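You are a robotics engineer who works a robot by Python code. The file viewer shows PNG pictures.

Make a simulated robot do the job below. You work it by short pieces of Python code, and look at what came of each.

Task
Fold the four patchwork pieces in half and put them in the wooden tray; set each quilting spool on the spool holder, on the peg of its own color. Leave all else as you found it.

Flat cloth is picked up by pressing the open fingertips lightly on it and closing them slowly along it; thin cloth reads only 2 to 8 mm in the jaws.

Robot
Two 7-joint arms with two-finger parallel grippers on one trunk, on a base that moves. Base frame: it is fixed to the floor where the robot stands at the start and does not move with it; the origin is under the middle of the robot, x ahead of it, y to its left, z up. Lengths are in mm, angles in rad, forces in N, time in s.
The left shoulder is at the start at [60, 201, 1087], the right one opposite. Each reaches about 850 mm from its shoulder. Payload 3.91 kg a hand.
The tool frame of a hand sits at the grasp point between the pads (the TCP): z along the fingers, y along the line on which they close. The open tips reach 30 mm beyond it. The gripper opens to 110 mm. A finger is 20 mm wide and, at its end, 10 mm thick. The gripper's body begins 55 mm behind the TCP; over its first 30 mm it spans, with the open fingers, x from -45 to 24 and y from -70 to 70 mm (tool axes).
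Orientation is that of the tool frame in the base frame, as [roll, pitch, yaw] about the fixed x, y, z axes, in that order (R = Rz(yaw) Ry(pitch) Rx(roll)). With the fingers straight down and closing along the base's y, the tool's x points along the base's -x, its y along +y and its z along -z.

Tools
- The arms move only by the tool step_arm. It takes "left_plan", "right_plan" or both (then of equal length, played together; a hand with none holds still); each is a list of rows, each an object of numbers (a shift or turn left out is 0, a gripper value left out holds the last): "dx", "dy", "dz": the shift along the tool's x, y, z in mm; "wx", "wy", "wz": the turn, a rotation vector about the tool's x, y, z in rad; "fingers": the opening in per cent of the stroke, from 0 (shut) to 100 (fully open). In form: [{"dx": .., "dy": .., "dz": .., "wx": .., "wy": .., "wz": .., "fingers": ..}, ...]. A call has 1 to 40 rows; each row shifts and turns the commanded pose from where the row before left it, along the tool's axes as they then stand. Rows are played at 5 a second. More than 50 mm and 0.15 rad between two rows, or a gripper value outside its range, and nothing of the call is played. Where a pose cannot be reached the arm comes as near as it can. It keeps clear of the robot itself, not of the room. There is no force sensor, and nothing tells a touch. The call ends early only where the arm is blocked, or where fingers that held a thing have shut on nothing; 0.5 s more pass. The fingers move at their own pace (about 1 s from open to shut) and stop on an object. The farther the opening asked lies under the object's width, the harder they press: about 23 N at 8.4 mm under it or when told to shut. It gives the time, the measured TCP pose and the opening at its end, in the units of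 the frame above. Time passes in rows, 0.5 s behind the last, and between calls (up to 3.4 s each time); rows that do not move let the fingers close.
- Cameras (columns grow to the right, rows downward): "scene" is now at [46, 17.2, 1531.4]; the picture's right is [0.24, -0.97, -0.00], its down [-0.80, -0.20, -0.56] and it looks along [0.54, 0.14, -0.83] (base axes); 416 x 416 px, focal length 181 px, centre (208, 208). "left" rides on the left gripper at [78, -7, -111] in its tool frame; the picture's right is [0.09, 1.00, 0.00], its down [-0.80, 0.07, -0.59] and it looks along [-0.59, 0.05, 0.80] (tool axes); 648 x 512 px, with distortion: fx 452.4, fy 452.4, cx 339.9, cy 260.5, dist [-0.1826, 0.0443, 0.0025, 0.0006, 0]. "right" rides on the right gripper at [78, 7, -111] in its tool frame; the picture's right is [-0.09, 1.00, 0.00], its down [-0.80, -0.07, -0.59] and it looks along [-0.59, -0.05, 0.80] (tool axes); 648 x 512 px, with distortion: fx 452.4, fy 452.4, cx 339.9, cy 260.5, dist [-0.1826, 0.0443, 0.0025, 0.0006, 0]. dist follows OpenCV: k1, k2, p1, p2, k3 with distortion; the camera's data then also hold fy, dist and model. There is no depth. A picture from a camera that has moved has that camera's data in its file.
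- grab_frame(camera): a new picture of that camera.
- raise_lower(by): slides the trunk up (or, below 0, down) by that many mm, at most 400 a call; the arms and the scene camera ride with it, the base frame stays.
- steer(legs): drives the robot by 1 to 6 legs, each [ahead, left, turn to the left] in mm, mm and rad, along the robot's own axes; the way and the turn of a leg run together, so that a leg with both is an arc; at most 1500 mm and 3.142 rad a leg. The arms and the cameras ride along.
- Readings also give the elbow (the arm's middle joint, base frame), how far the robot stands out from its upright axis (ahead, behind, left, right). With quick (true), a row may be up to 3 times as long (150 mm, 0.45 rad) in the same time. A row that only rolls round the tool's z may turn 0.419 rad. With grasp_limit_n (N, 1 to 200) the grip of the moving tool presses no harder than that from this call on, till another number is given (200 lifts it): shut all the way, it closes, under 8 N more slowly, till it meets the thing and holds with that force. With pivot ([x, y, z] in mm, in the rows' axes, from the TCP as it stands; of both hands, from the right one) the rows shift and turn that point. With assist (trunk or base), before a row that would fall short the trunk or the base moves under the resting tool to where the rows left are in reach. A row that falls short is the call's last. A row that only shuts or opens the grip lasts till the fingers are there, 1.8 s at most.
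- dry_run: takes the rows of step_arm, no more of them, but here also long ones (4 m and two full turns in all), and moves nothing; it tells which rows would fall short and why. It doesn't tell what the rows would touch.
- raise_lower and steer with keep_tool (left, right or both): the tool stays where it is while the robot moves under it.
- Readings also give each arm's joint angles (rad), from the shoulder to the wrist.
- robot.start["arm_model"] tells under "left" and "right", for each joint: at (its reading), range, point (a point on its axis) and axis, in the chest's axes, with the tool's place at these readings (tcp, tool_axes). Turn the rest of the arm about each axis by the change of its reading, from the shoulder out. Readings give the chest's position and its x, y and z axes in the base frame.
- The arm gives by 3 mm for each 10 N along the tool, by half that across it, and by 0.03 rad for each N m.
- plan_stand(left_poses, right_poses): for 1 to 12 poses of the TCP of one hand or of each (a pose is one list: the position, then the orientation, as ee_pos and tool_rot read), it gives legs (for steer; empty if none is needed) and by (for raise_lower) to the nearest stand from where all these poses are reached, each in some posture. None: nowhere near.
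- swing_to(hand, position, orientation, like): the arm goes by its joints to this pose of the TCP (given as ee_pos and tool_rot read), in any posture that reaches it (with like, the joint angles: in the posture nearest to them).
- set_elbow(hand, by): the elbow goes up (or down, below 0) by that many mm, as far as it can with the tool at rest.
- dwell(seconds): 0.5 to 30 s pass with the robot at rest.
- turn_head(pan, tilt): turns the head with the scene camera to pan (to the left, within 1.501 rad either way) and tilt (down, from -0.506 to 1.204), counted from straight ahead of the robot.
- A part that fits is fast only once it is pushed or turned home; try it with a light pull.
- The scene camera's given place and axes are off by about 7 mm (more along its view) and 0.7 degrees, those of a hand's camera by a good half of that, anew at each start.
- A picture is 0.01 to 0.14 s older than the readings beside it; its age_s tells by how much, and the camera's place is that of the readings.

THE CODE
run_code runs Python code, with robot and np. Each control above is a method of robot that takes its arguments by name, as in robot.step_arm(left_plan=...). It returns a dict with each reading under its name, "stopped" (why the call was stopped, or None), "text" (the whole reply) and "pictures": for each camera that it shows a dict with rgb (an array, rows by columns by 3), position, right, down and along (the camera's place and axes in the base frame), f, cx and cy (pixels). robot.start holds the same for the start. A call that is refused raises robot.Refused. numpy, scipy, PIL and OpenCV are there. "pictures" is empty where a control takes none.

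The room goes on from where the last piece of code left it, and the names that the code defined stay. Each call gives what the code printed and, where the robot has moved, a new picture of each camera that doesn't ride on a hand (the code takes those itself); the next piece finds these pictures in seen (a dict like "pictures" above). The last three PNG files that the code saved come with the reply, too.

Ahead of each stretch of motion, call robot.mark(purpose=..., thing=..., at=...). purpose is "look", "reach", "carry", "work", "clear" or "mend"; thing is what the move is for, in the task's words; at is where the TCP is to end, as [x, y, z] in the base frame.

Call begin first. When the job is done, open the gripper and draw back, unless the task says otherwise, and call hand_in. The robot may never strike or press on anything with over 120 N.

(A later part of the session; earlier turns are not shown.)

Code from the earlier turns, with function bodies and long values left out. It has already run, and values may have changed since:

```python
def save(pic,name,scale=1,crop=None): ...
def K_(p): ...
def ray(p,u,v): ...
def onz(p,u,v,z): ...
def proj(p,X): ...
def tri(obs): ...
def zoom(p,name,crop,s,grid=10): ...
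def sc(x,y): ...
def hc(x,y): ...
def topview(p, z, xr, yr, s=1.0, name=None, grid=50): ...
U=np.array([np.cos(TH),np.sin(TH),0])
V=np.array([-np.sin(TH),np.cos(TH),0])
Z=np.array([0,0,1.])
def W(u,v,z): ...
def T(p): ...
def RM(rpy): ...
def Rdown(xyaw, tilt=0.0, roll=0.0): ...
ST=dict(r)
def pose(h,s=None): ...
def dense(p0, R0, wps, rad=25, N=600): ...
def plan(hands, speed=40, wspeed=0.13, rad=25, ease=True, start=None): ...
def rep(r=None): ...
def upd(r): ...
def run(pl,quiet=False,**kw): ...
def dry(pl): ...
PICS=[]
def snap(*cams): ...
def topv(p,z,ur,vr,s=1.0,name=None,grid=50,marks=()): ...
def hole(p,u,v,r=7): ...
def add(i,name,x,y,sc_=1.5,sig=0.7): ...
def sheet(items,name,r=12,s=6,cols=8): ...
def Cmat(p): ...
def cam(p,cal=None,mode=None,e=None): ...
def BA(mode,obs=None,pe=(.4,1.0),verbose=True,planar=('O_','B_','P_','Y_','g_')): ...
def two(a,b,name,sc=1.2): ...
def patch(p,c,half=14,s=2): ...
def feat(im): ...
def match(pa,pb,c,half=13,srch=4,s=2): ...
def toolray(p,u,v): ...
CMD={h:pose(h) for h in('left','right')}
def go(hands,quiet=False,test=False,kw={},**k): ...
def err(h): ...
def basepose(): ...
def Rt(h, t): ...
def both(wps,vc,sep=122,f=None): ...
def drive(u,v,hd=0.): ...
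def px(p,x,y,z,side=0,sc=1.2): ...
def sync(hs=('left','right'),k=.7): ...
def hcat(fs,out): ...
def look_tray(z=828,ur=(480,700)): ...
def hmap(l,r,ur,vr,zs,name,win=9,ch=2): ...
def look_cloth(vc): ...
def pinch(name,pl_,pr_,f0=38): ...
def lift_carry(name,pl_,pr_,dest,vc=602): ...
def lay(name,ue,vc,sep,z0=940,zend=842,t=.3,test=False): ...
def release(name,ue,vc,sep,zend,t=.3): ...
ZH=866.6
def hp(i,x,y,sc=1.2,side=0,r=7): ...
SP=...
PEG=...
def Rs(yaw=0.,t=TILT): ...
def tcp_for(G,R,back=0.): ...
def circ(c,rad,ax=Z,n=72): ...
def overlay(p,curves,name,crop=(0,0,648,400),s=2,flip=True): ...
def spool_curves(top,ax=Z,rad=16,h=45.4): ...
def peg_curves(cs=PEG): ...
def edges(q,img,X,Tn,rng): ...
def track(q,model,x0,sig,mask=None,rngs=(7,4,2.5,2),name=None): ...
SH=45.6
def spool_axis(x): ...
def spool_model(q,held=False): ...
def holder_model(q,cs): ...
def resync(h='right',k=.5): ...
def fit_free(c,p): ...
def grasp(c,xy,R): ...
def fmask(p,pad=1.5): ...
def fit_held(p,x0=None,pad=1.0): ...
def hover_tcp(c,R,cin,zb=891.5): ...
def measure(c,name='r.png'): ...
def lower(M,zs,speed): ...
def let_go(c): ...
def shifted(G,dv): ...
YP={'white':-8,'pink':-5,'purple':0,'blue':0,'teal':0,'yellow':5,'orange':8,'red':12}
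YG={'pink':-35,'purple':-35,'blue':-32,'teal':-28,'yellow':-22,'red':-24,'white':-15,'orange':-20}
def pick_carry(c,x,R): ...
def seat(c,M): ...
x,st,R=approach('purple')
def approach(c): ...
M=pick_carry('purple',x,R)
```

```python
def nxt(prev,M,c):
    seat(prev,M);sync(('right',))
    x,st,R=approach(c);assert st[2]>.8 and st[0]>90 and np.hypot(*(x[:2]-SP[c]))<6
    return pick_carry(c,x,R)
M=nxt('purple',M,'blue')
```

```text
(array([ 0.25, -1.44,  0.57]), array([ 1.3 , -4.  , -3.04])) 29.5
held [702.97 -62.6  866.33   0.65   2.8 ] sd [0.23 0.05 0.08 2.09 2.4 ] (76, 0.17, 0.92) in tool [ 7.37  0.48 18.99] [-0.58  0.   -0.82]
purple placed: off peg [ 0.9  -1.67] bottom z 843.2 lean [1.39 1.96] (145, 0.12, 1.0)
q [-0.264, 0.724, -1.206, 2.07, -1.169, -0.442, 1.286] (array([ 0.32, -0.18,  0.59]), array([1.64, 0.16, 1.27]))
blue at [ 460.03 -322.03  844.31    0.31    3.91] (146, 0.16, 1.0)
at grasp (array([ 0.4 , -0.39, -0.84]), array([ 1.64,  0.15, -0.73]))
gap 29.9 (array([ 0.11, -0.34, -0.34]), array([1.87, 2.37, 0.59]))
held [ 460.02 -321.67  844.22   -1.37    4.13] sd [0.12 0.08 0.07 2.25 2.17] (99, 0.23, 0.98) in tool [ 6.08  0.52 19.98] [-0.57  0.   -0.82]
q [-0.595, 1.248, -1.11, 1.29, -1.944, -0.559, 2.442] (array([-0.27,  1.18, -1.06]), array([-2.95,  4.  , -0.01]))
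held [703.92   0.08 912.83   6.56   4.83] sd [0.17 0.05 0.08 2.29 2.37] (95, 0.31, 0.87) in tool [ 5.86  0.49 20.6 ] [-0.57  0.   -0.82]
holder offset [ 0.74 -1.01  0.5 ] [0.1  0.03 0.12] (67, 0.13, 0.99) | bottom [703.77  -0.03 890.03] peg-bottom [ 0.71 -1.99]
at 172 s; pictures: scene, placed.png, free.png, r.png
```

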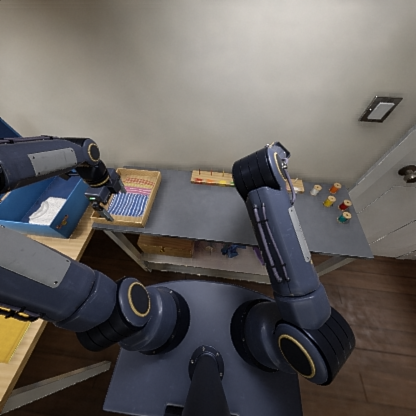

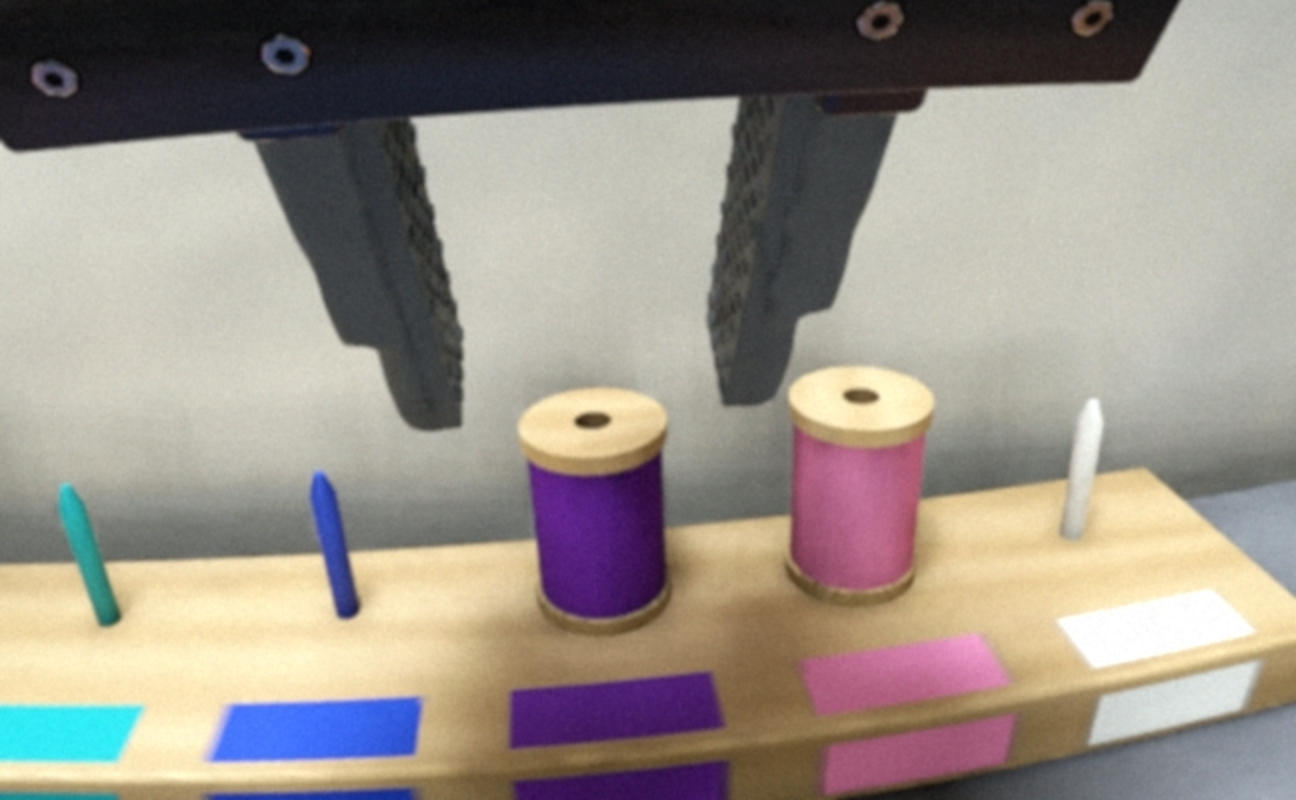

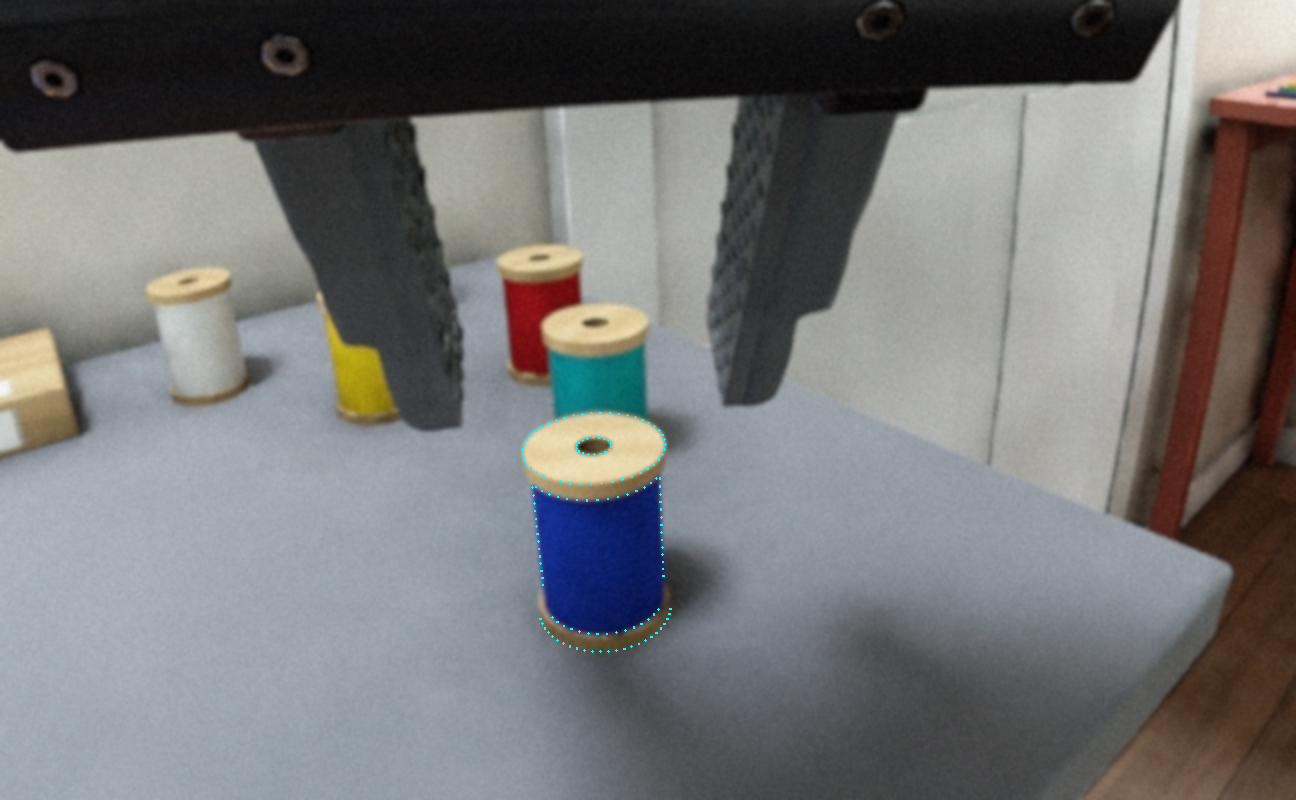

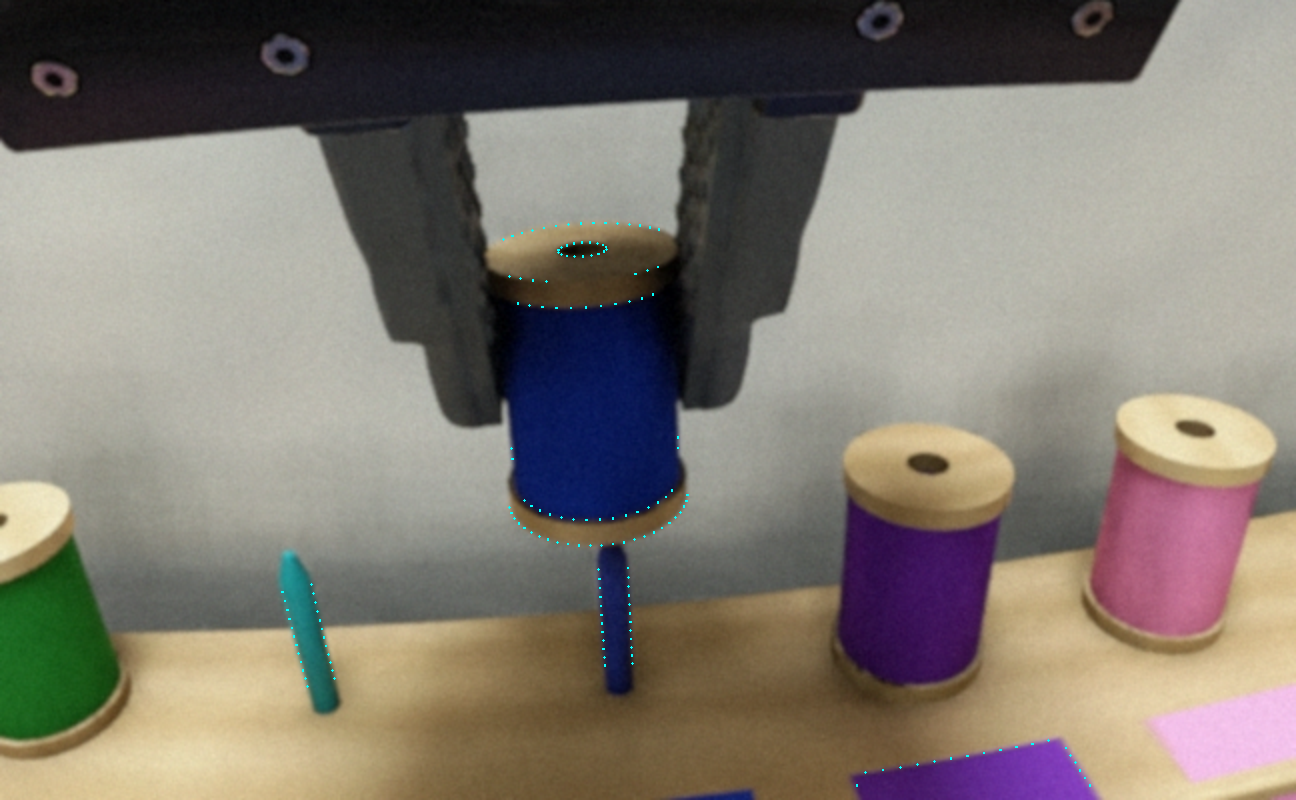

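```python
for c in PEG: PEG[c]=PEG[c]+[.6,-1.0]
for c in('teal','yellow','orange','red'):
    Ra,Rb=Rs(YG[c]),Rs(YP[c]);G=(*SP[c],ZH-12);H=(*PEG[c],940);H2=(*PEG[c],876)
    print(c,end=' ');go({'right':[(tcp_for(G,Ra,70),Ra),(tcp_for(G,Ra),Ra),(tcp_for(G,Ra)+Z*85,Ra),(tcp_for(H,Rb),Rb),(tcp_for(H2,Rb),Rb)]},speed=49,wspeed=.149,test=True)
M['peg']=M['peg']+V*.4
M=nxt('blue',M,'teal')
```

```text
teal 23 every row is in reach
yellow 22 every row is in reach
orange 25 every row is in reach
red 27 every row is in reach
(array([-0.86, -0.09, -0.53]), array([-2.95,  4.  , -0.01])) 29.9
held [703.6   -2.73 866.69   6.32   4.4 ] sd [0.21 0.05 0.08 2.24 2.32] (79, 0.22, 0.92) in tool [ 6.13  0.53 20.21] [-0.57  0.   -0.82]
blue placed: off peg [-0.36 -0.64] bottom z 843.2 lean [1.19 3.72] (146, 0.15, 1.0)
q [-0.051, 0.756, -1.038, 1.775, -1.515, -0.426, 1.573] (array([ 0.97, -0.9 , -1.31]), array([-0.25, -3.26,  2.46]))
teal at [ 521.92 -366.15  844.33   -0.58    4.68] (146, 0.22, 0.99)
at grasp (array([-0.27,  0.47,  0.16]), array([ 0.68, -1.5 ,  1.46]))
gap 29.9 (array([0.19, 0.8 , 0.06]), array([1.62, 0.27, 0.46]))
held [ 522.6  -365.05  844.35   -2.42    0.96] sd [0.13 0.09 0.08 2.38 2.27] (97, 0.27, 0.99) in tool [ 5.64  0.47 20.62] [-0.57  0.   -0.82]
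q [-0.698, 1.323, -1.154, 1.262, -1.958, -0.571, 2.595] (array([0.23, 0.2 , 0.96]), array([ 2.94, -1.01, -1.9 ]))
held [705.09  58.2  914.93   2.65  -2.38] sd [0.17 0.06 0.08 2.52 2.67] (96, 0.34, 0.94) in tool [ 5.35  0.43 21.24] [-0.58  0.   -0.82]
holder offset [-0.43 -0.08  1.07] [0.16 0.04 0.17] (41, 0.09, 1.0) | bottom [705.03  58.25 892.13] peg-bottom [-1.21 -0.34]
at 186 s; pictures: scene, placed.png, free.png, r.png
```

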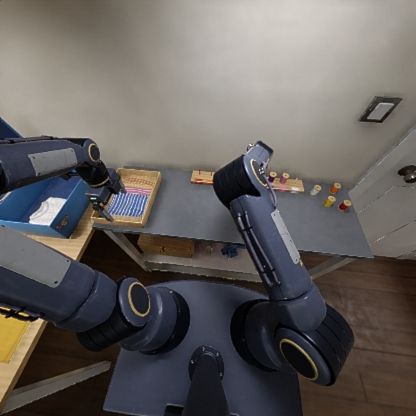

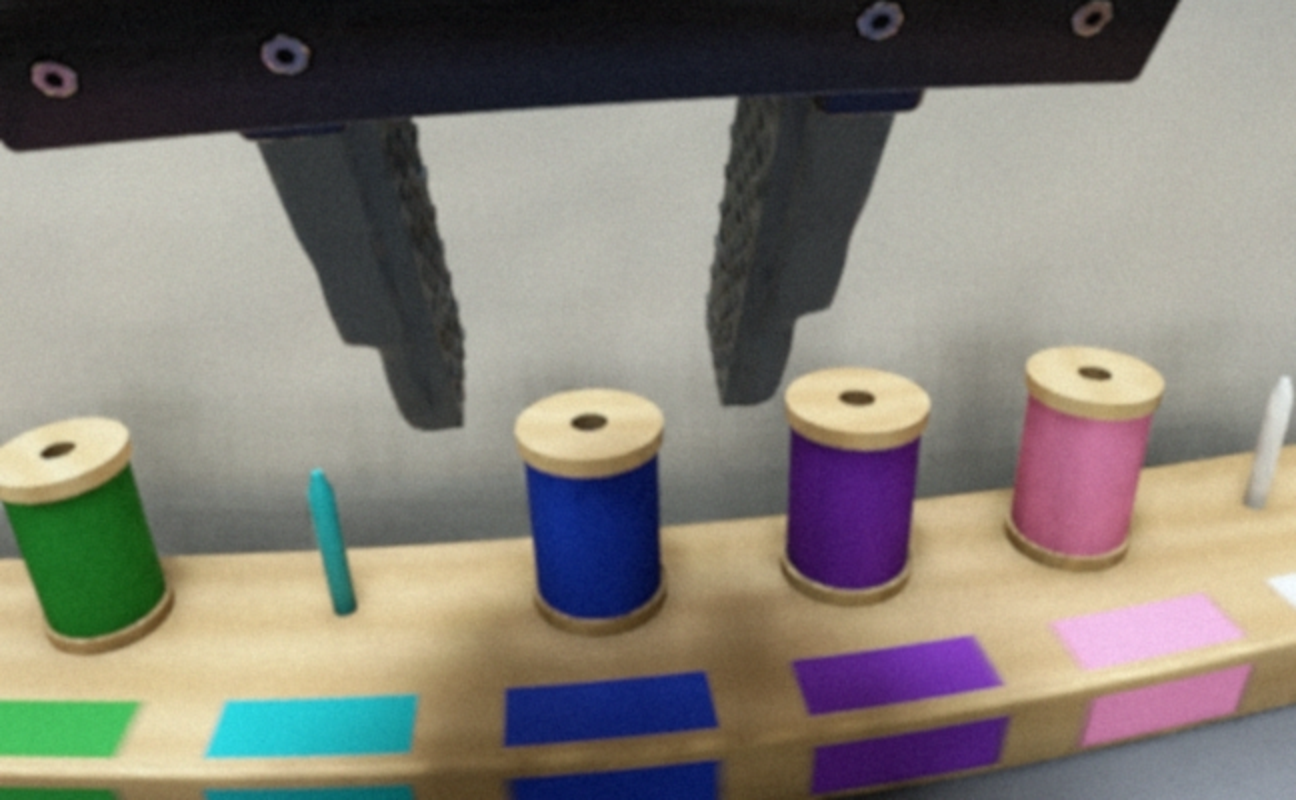

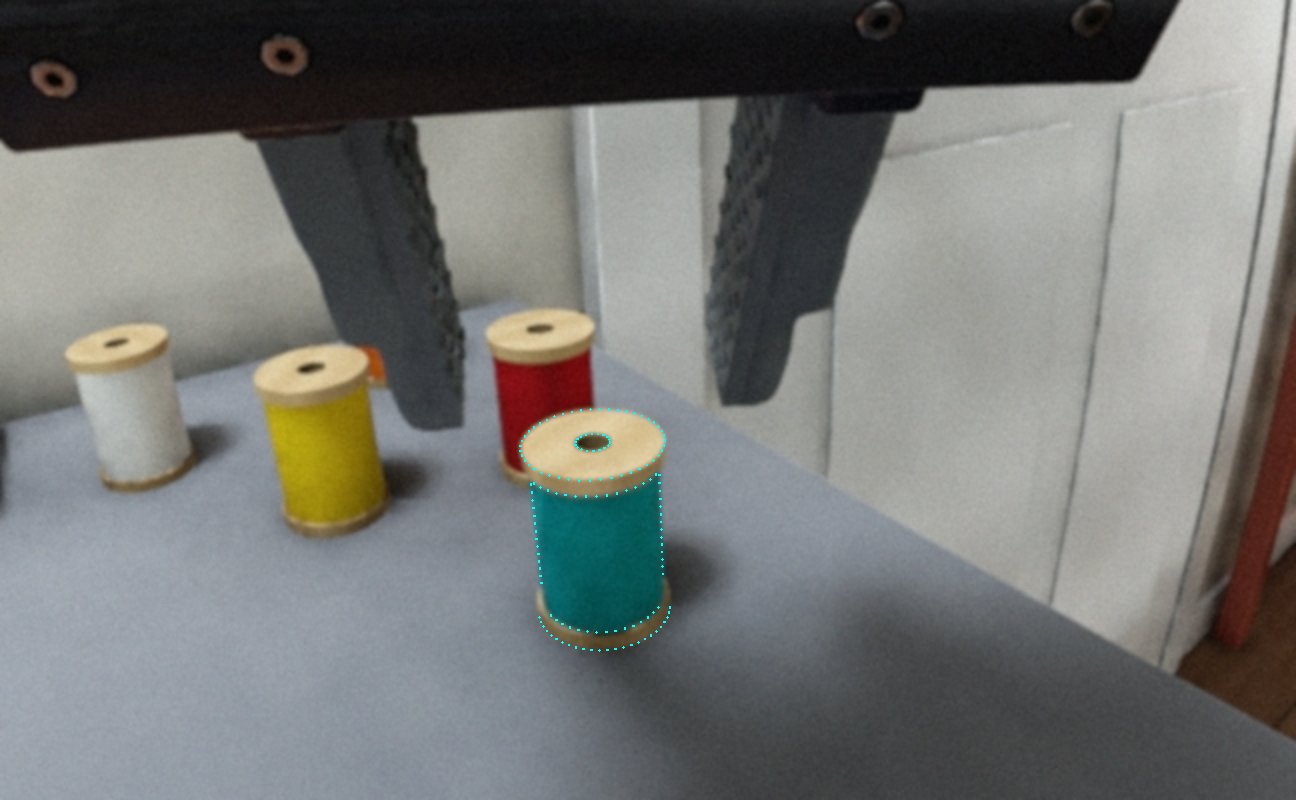

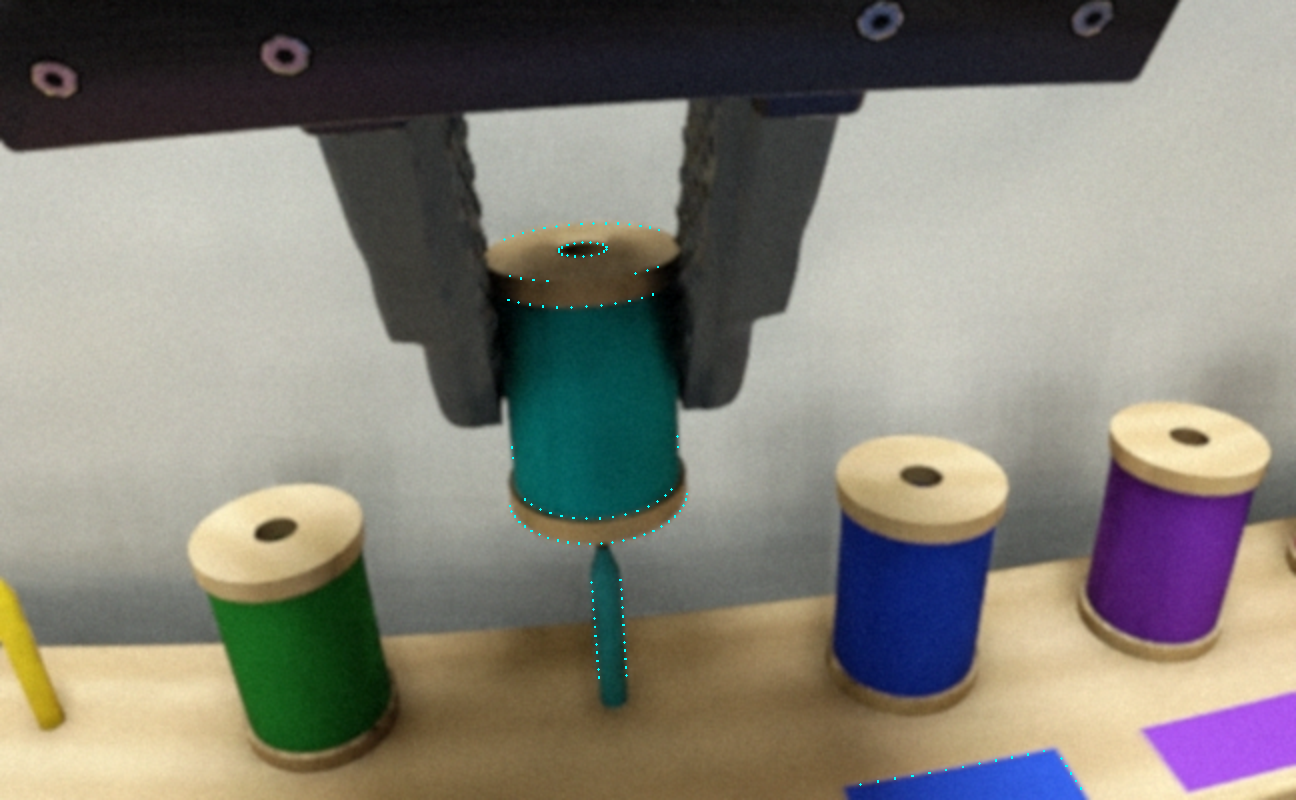

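```python
M['peg']=M['peg']+U*.6+V*.3
M=nxt('teal',M,'red')
```

```text
(array([0.2 , 0.65, 1.29]), array([ 2.94, -1.01, -1.9 ])) 29.9
held [703.63  58.65 866.63   3.68  -0.64] sd [0.21 0.06 0.09 2.51 2.52] (70, 0.23, 0.96) in tool [ 5.86  0.47 20.52] [-0.58  0.   -0.82]
teal placed: off peg [0.43 0.27] bottom z 843.1 lean [-0.7   2.47] (146, 0.14, 1.0)
q [0.019, 0.904, -1.061, 1.478, -1.735, -0.553, 1.876] (array([ 0.7 , -0.13, -0.31]), array([-0.79,  1.44,  4.82]))
red at [ 591.12 -389.54  844.02    0.87    1.96] (145, 0.19, 0.99)
at grasp (array([-0.15,  0.02, -0.54]), array([1.52, 2.61, 5.97]))
gap 29.7 (array([-0.21,  0.23, -0.24]), array([ 0.43,  4.19, -1.18]))
held [ 590.66 -388.69  844.3     1.64    0.79] sd [0.12 0.07 0.07 2.12 2.12] (90, 0.16, 0.94) in tool [ 6.07  0.5  20.  ] [-0.57  0.   -0.82]
Traceback (most recent call last):
  File "code58", line 3, in <module>
    M=nxt('teal',M,'red')
  File "code56", line 5, in nxt
    return pick_carry(c,x,R)
  File "code53", line 9, in pick_carry
    r=robot.dry_run(**plan(w,start=CMD,**k));assert 'every row' in r['text'],r['text']
                                                    ^^^^^^^^^^^^^^^^^^^^^^^^
AssertionError: right hand would fall short: row 21 (row 21: joint 7 at its end (1 is at the shoulder); short by 8.0 mm and 0.0 rad; another posture of the arm reaches the last pose; with assist the robot looks for a place from which the rows are in reach)
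at 195 s; pictures: scene, placed.png, free.png
```

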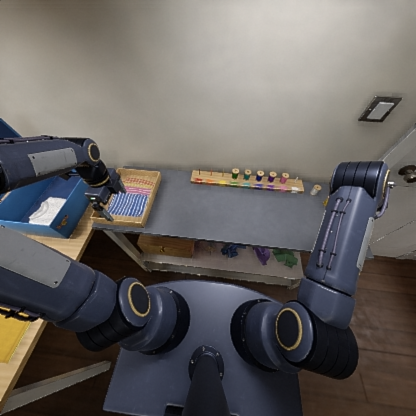

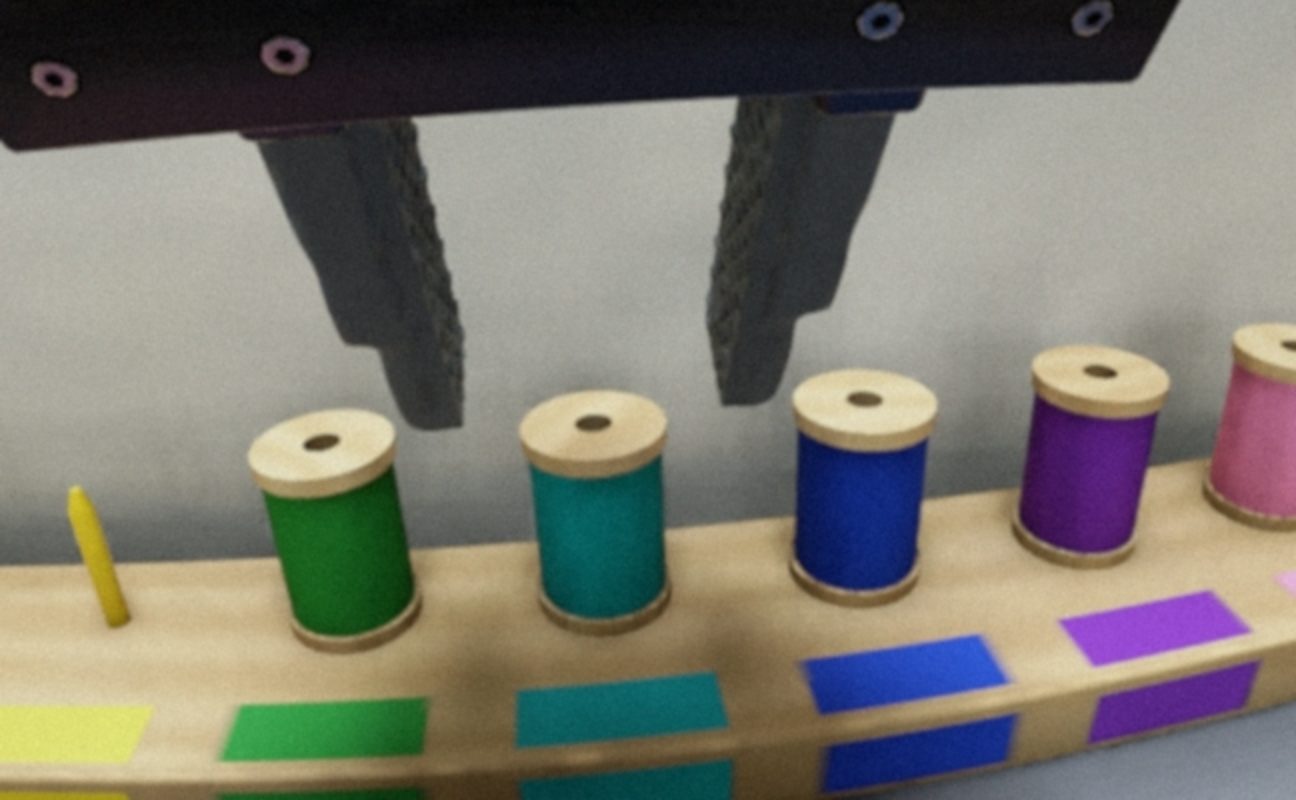

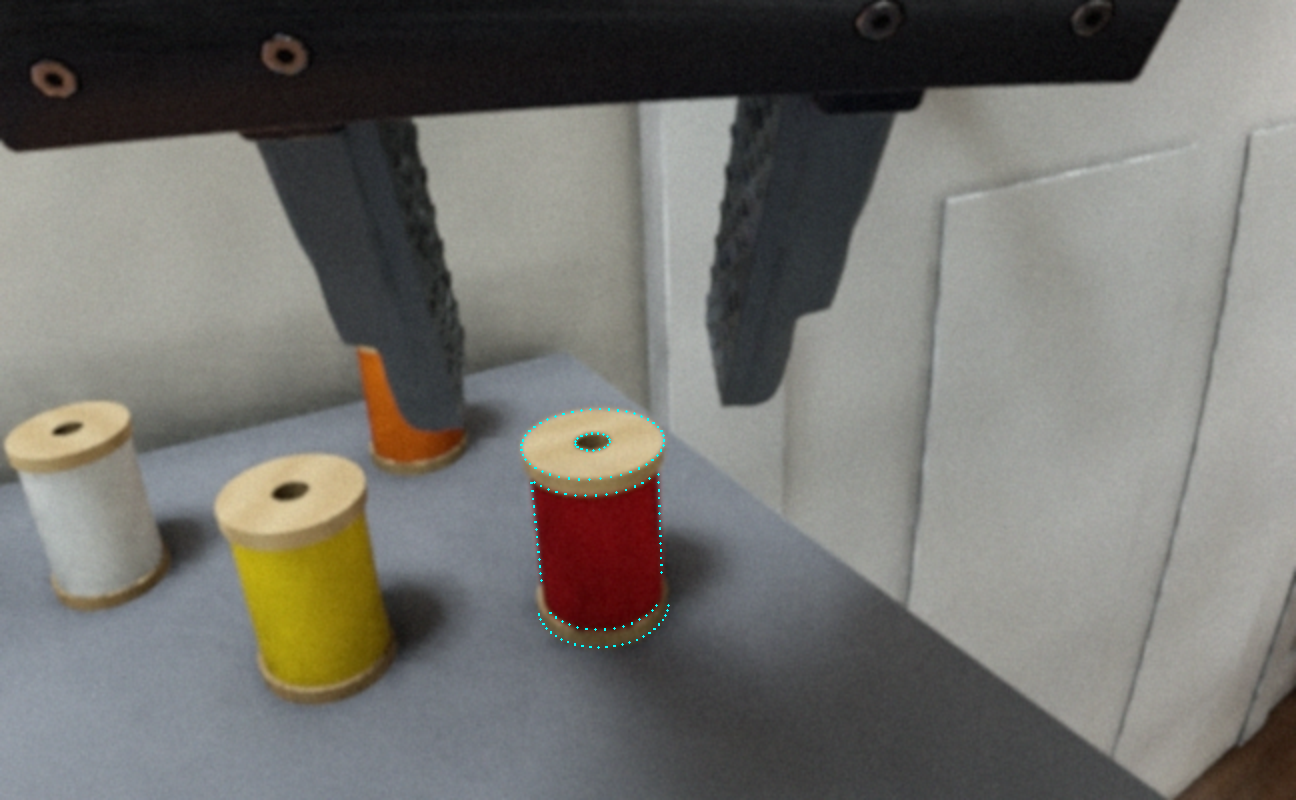

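```python
p=PICS[-1];cc,ax,pts=fit_held(p);cin=p['R'].T@(cc-p['tcp']);R=Rs(YG['red']);p0=CMD['right'][0]
for c,ys in(('red',(14,16,20,25,30)),('orange',(4,8,12,16)),('yellow',(0,5,10))):
  for y in ys:
    R1=Rs(y);h=hover_tcp(c,R1,cin);print(c,y,end=' ')
    go({'right':[(p0+Z*85,R),(h+Z*16,R1),(h,R1),(h-Z*49,R1),(h-Z*49-R1[:,2]*60,R1)]},speed=[28,44,12,12,24],rad=[30,14,0,0],test=True)
```

```text
held [ 590.66 -388.69  844.3     1.64    0.79] sd [0.12 0.07 0.07 2.12 2.12] (90, 0.16, 0.94) in tool [ 6.07  0.5  20.  ] [-0.57  0.   -0.82]
red 14 29 every row is in reach
red 16 29 every row is in reach
red 20 29 every row is in reach
red 25 29 every row is in reach
red 30 29 every row is in reach
orange 4 27 every row is in reach
orange 8 27 every row is in reach
orange 12 27 every row is in reach
orange 16 27 every row is in reach
yellow 0 26 every row is in reach
yellow 5 26 every row is in reach
yellow 10 26 every row is in reach
at 195 s; pictures: scene
```

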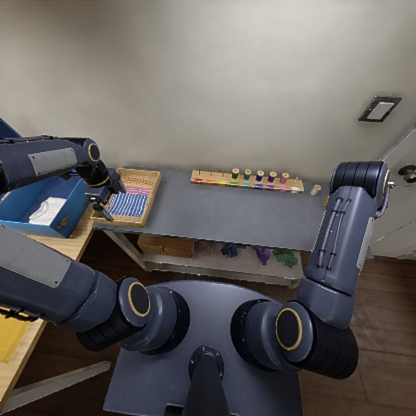

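```python
YP.update(red=18,orange=12,yellow=7)
def carry(c,cin,R):
    R1=Rs(YP[c]);robot.mark(purpose="carry",thing=c+" quilting spool",at=hover_tcp(c,R1,cin,843).tolist())
    p0=CMD['right'][0];h=hover_tcp(c,R1,cin)
    w={'right':[(p0+Z*85,R),(h+Z*16,R1),(h,R1)]};k=dict(speed=[28,44,12],rad=[30,14])
    r=robot.dry_run(**plan(w,start=CMD,**k));assert 'every row' in r['text'],r['text']
    r=go(w,quiet=True,**k);assert not r['stopped'];print('q',ST['right_joint angles'],err('right'))
    return measure(c)
M=carry('red',cin,R)
```

```text
q [-0.829, 1.571, -1.201, 0.791, -2.075, -0.752, 2.936] (array([0.88, 1.2 , 0.03]), array([-2.48,  3.4 , -1.03]))
held [705.09 299.27 914.16   0.64   2.7 ] sd [0.14 0.07 0.07 2.27 2.42] (90, 0.19, 0.89) in tool [ 5.83  0.51 20.34] [-0.57  0.   -0.82]
holder offset [ 0.06  0.06 -0.4 ] [0.15 0.04 1.  ] (48, 0.21, 0.98) | bottom [705.07 299.21 891.36] peg-bottom [-1.11 -1.15]
at 200 s; pictures: scene, r.png
```

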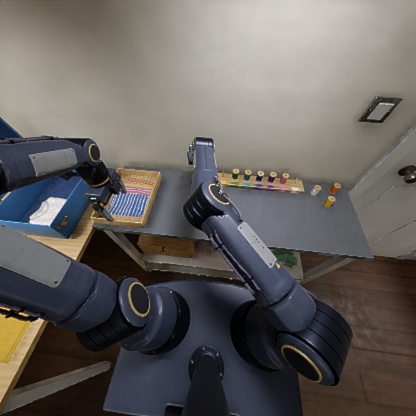

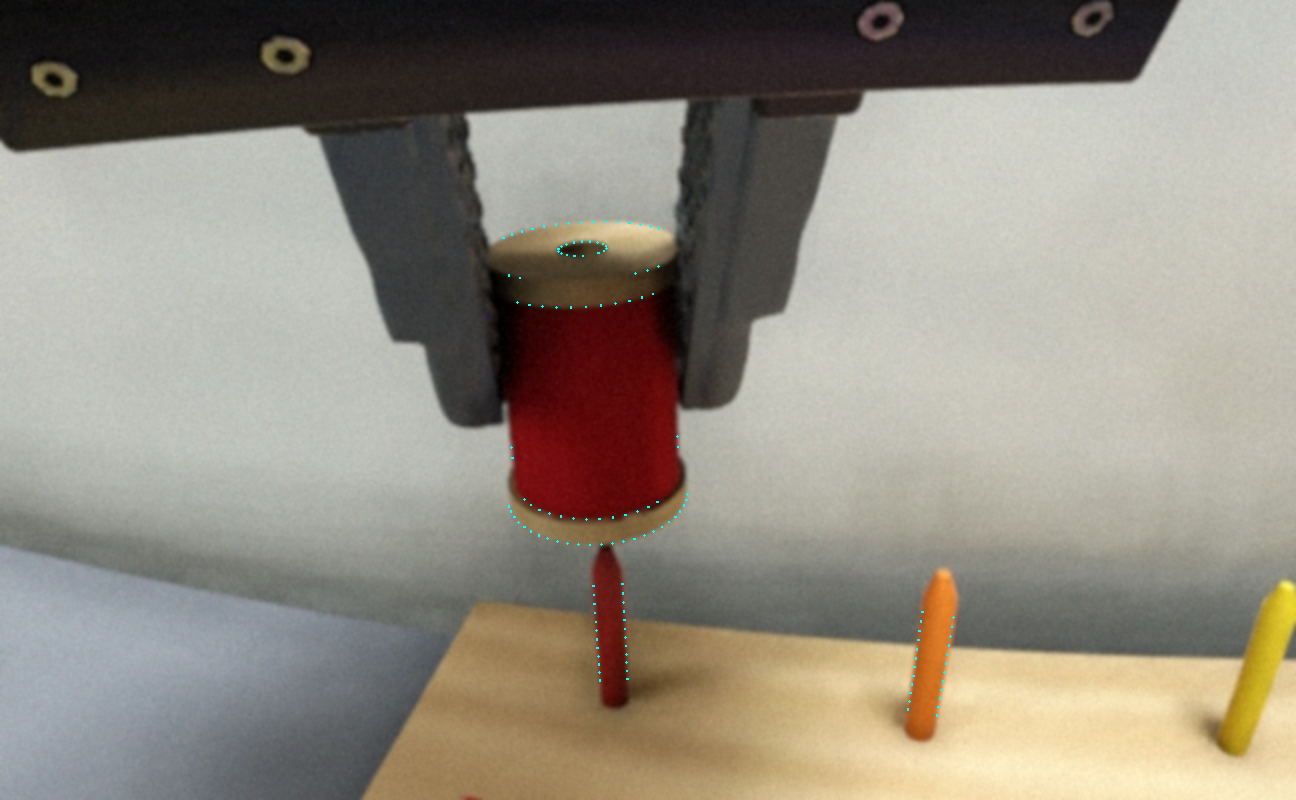

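```python
M['peg']=M['peg']+U*.3+V*.25
r=go({'right':[(CMD['right'][0]+W(-.8,-.9,-49),None)]},speed=7,test=True);assert 'every row' in r['text']
M=nxt('red',M,'yellow')
```

```text
9 every row is in reach
(array([ 0.73,  0.03, -0.11]), array([-2.48,  3.4 , -1.03])) 29.7
held [703.97 297.14 865.91   1.44   4.12] sd [0.14 0.06 0.07 2.06 2.26] (85, 0.19, 0.98) in tool [ 5.93  0.5  20.2 ] [-0.57  0.   -0.82]
red placed: off peg [-0.16 -1.37] bottom z 843.2 lean [-0.12  2.06] (146, 0.15, 1.0)
q [-0.12, 0.888, -1.025, 1.585, -1.723, -0.447, 1.878] (array([ 0.93,  0.96, -1.71]), array([-1.62,  3.88,  1.77]))
yellow at [ 605.39 -324.24  844.17    0.67    2.03] (146, 0.2, 0.99)
at grasp (array([-0.06,  0.69,  0.36]), array([-1.62,  3.88,  1.77]))
gap 30.1 (array([0.15, 0.14, 0.86]), array([3.86, 1.68, 1.88]))
held [ 605.55 -323.5   844.19   -9.71   -3.49] sd [0.12 0.07 0.07 2.14 2.32] (92, 0.18, 0.99) in tool [ 6.58  0.49 21.14] [-0.56 -0.   -0.83]
q [-0.813, 1.435, -1.164, 1.108, -2.032, -0.63, 2.789] (array([ 0.37, -0.61,  1.51]), array([ 4.67, -0.44,  1.07]))
held [704.98 177.58 915.59  -5.69  -7.3 ] sd [0.13 0.05 0.07 2.29 2.33] (95, 0.18, 0.98) in tool [ 6.27  0.51 21.63] [-0.57 -0.   -0.82]
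holder offset [ 0.06 -0.02 -0.4 ] [0.16 0.06 1.  ] (48, 0.15, 1.0) | bottom [705.11 177.75 892.79] peg-bottom [-0.98  0.23]
at 216 s; pictures: scene, placed.png, free.png, r.png
```

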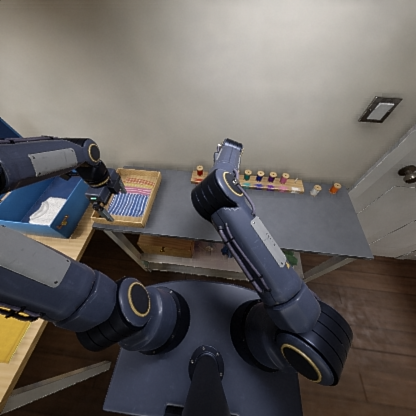

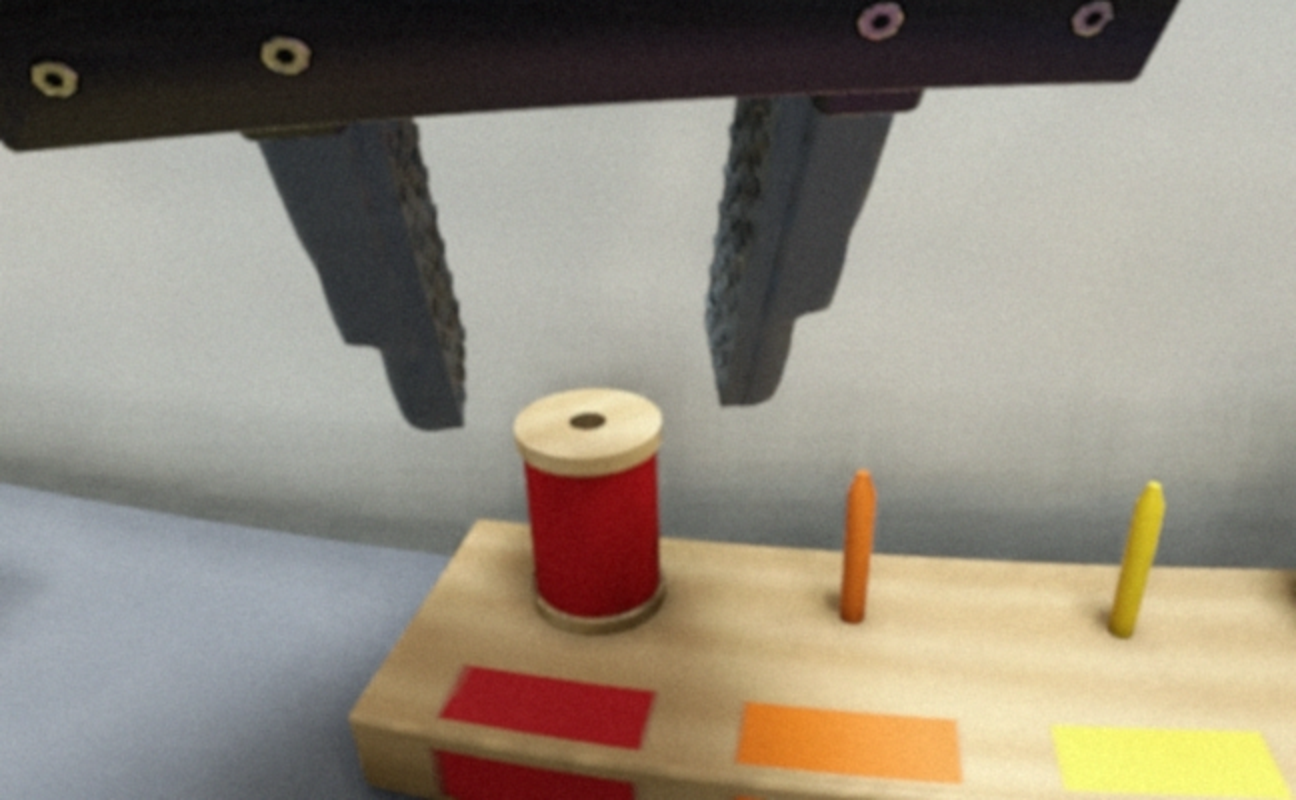

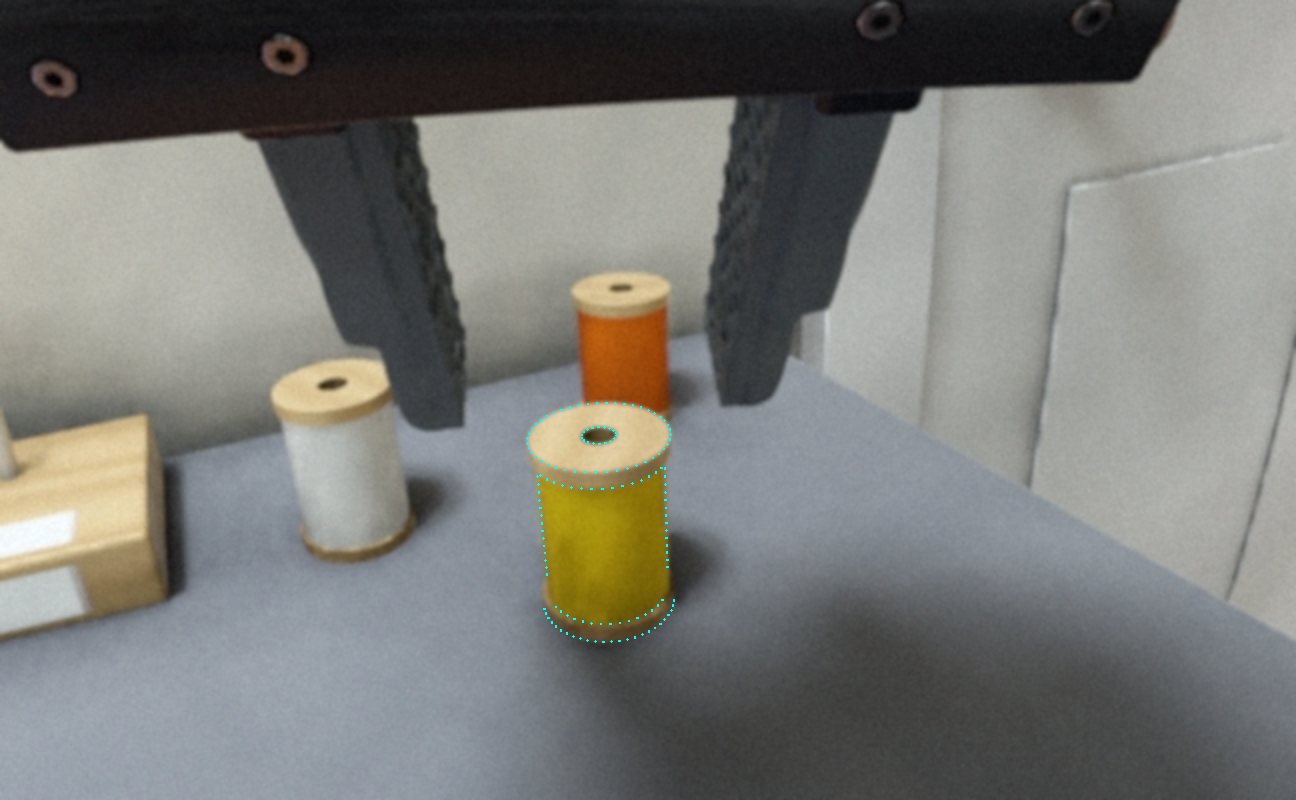

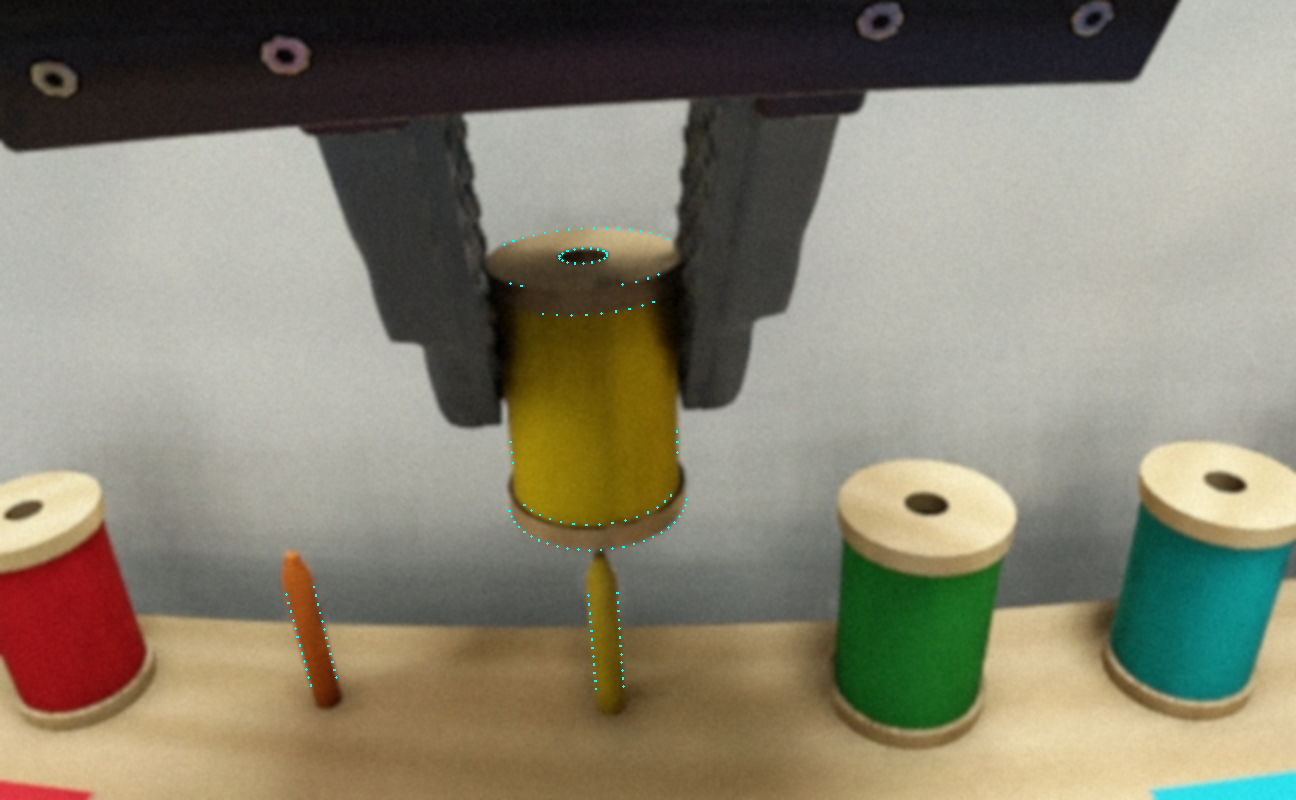

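```python
M['peg']=M['peg']+U*.3+V*.2
M=nxt('yellow',M,'orange')
```

```text
(array([-0.27, -1.02,  1.79]), array([ 5.48, -0.34,  0.65])) 30.1
held [703.33 177.58 866.4   -4.3   -7.05] sd [0.15 0.05 0.07 2.32 2.45] (73, 0.15, 1.0) in tool [ 6.48  0.51 21.35] [-0.57 -0.   -0.82]
yellow placed: off peg [ 0.35 -0.08] bottom z 843.1 lean [1.09 2.17] (146, 0.13, 1.0)
q [0.063, 1.107, -1.103, 1.089, -1.887, -0.67, 2.231] (array([-0.01, -0.2 , -0.91]), array([1.57, 0.5 , 4.83]))
orange at [ 691.21 -372.9   844.2     1.62    1.49] (145, 0.14, 0.99)
at grasp (array([ 0.3 ,  0.32, -0.14]), array([ 2.26,  2.37, -4.17]))
gap 30.6 (array([ 0.44,  0.5 , -0.14]), array([ 2.38,  5.52, -4.85]))
held [ 691.13 -371.71  844.      6.23    0.47] sd [0.14 0.08 0.07 2.07 2.35] (91, 0.21, 0.98) in tool [ 6.47  0.5  20.2 ] [-0.57  0.   -0.82]
q [-0.834, 1.511, -1.19, 0.969, -2.042, -0.682, 2.864] (array([ 2.57, -0.43, -0.67]), array([-0.65, -3.21, -1.31]))
held [706.97 237.66 913.54  -6.63   2.05] sd [0.15 0.05 0.07 2.1  2.32] (97, 0.21, 0.91) in tool [ 6.24  0.54 20.5 ] [-0.57  0.   -0.82]
holder offset [ 0.32  0.07 -0.71] [0.24 0.07 0.27] (32, 0.14, 1.0) | bottom [707.13 237.61 890.74] peg-bottom [-2.81  0.46]
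at 231 s; pictures: scene, placed.png, free.png, r.png
```

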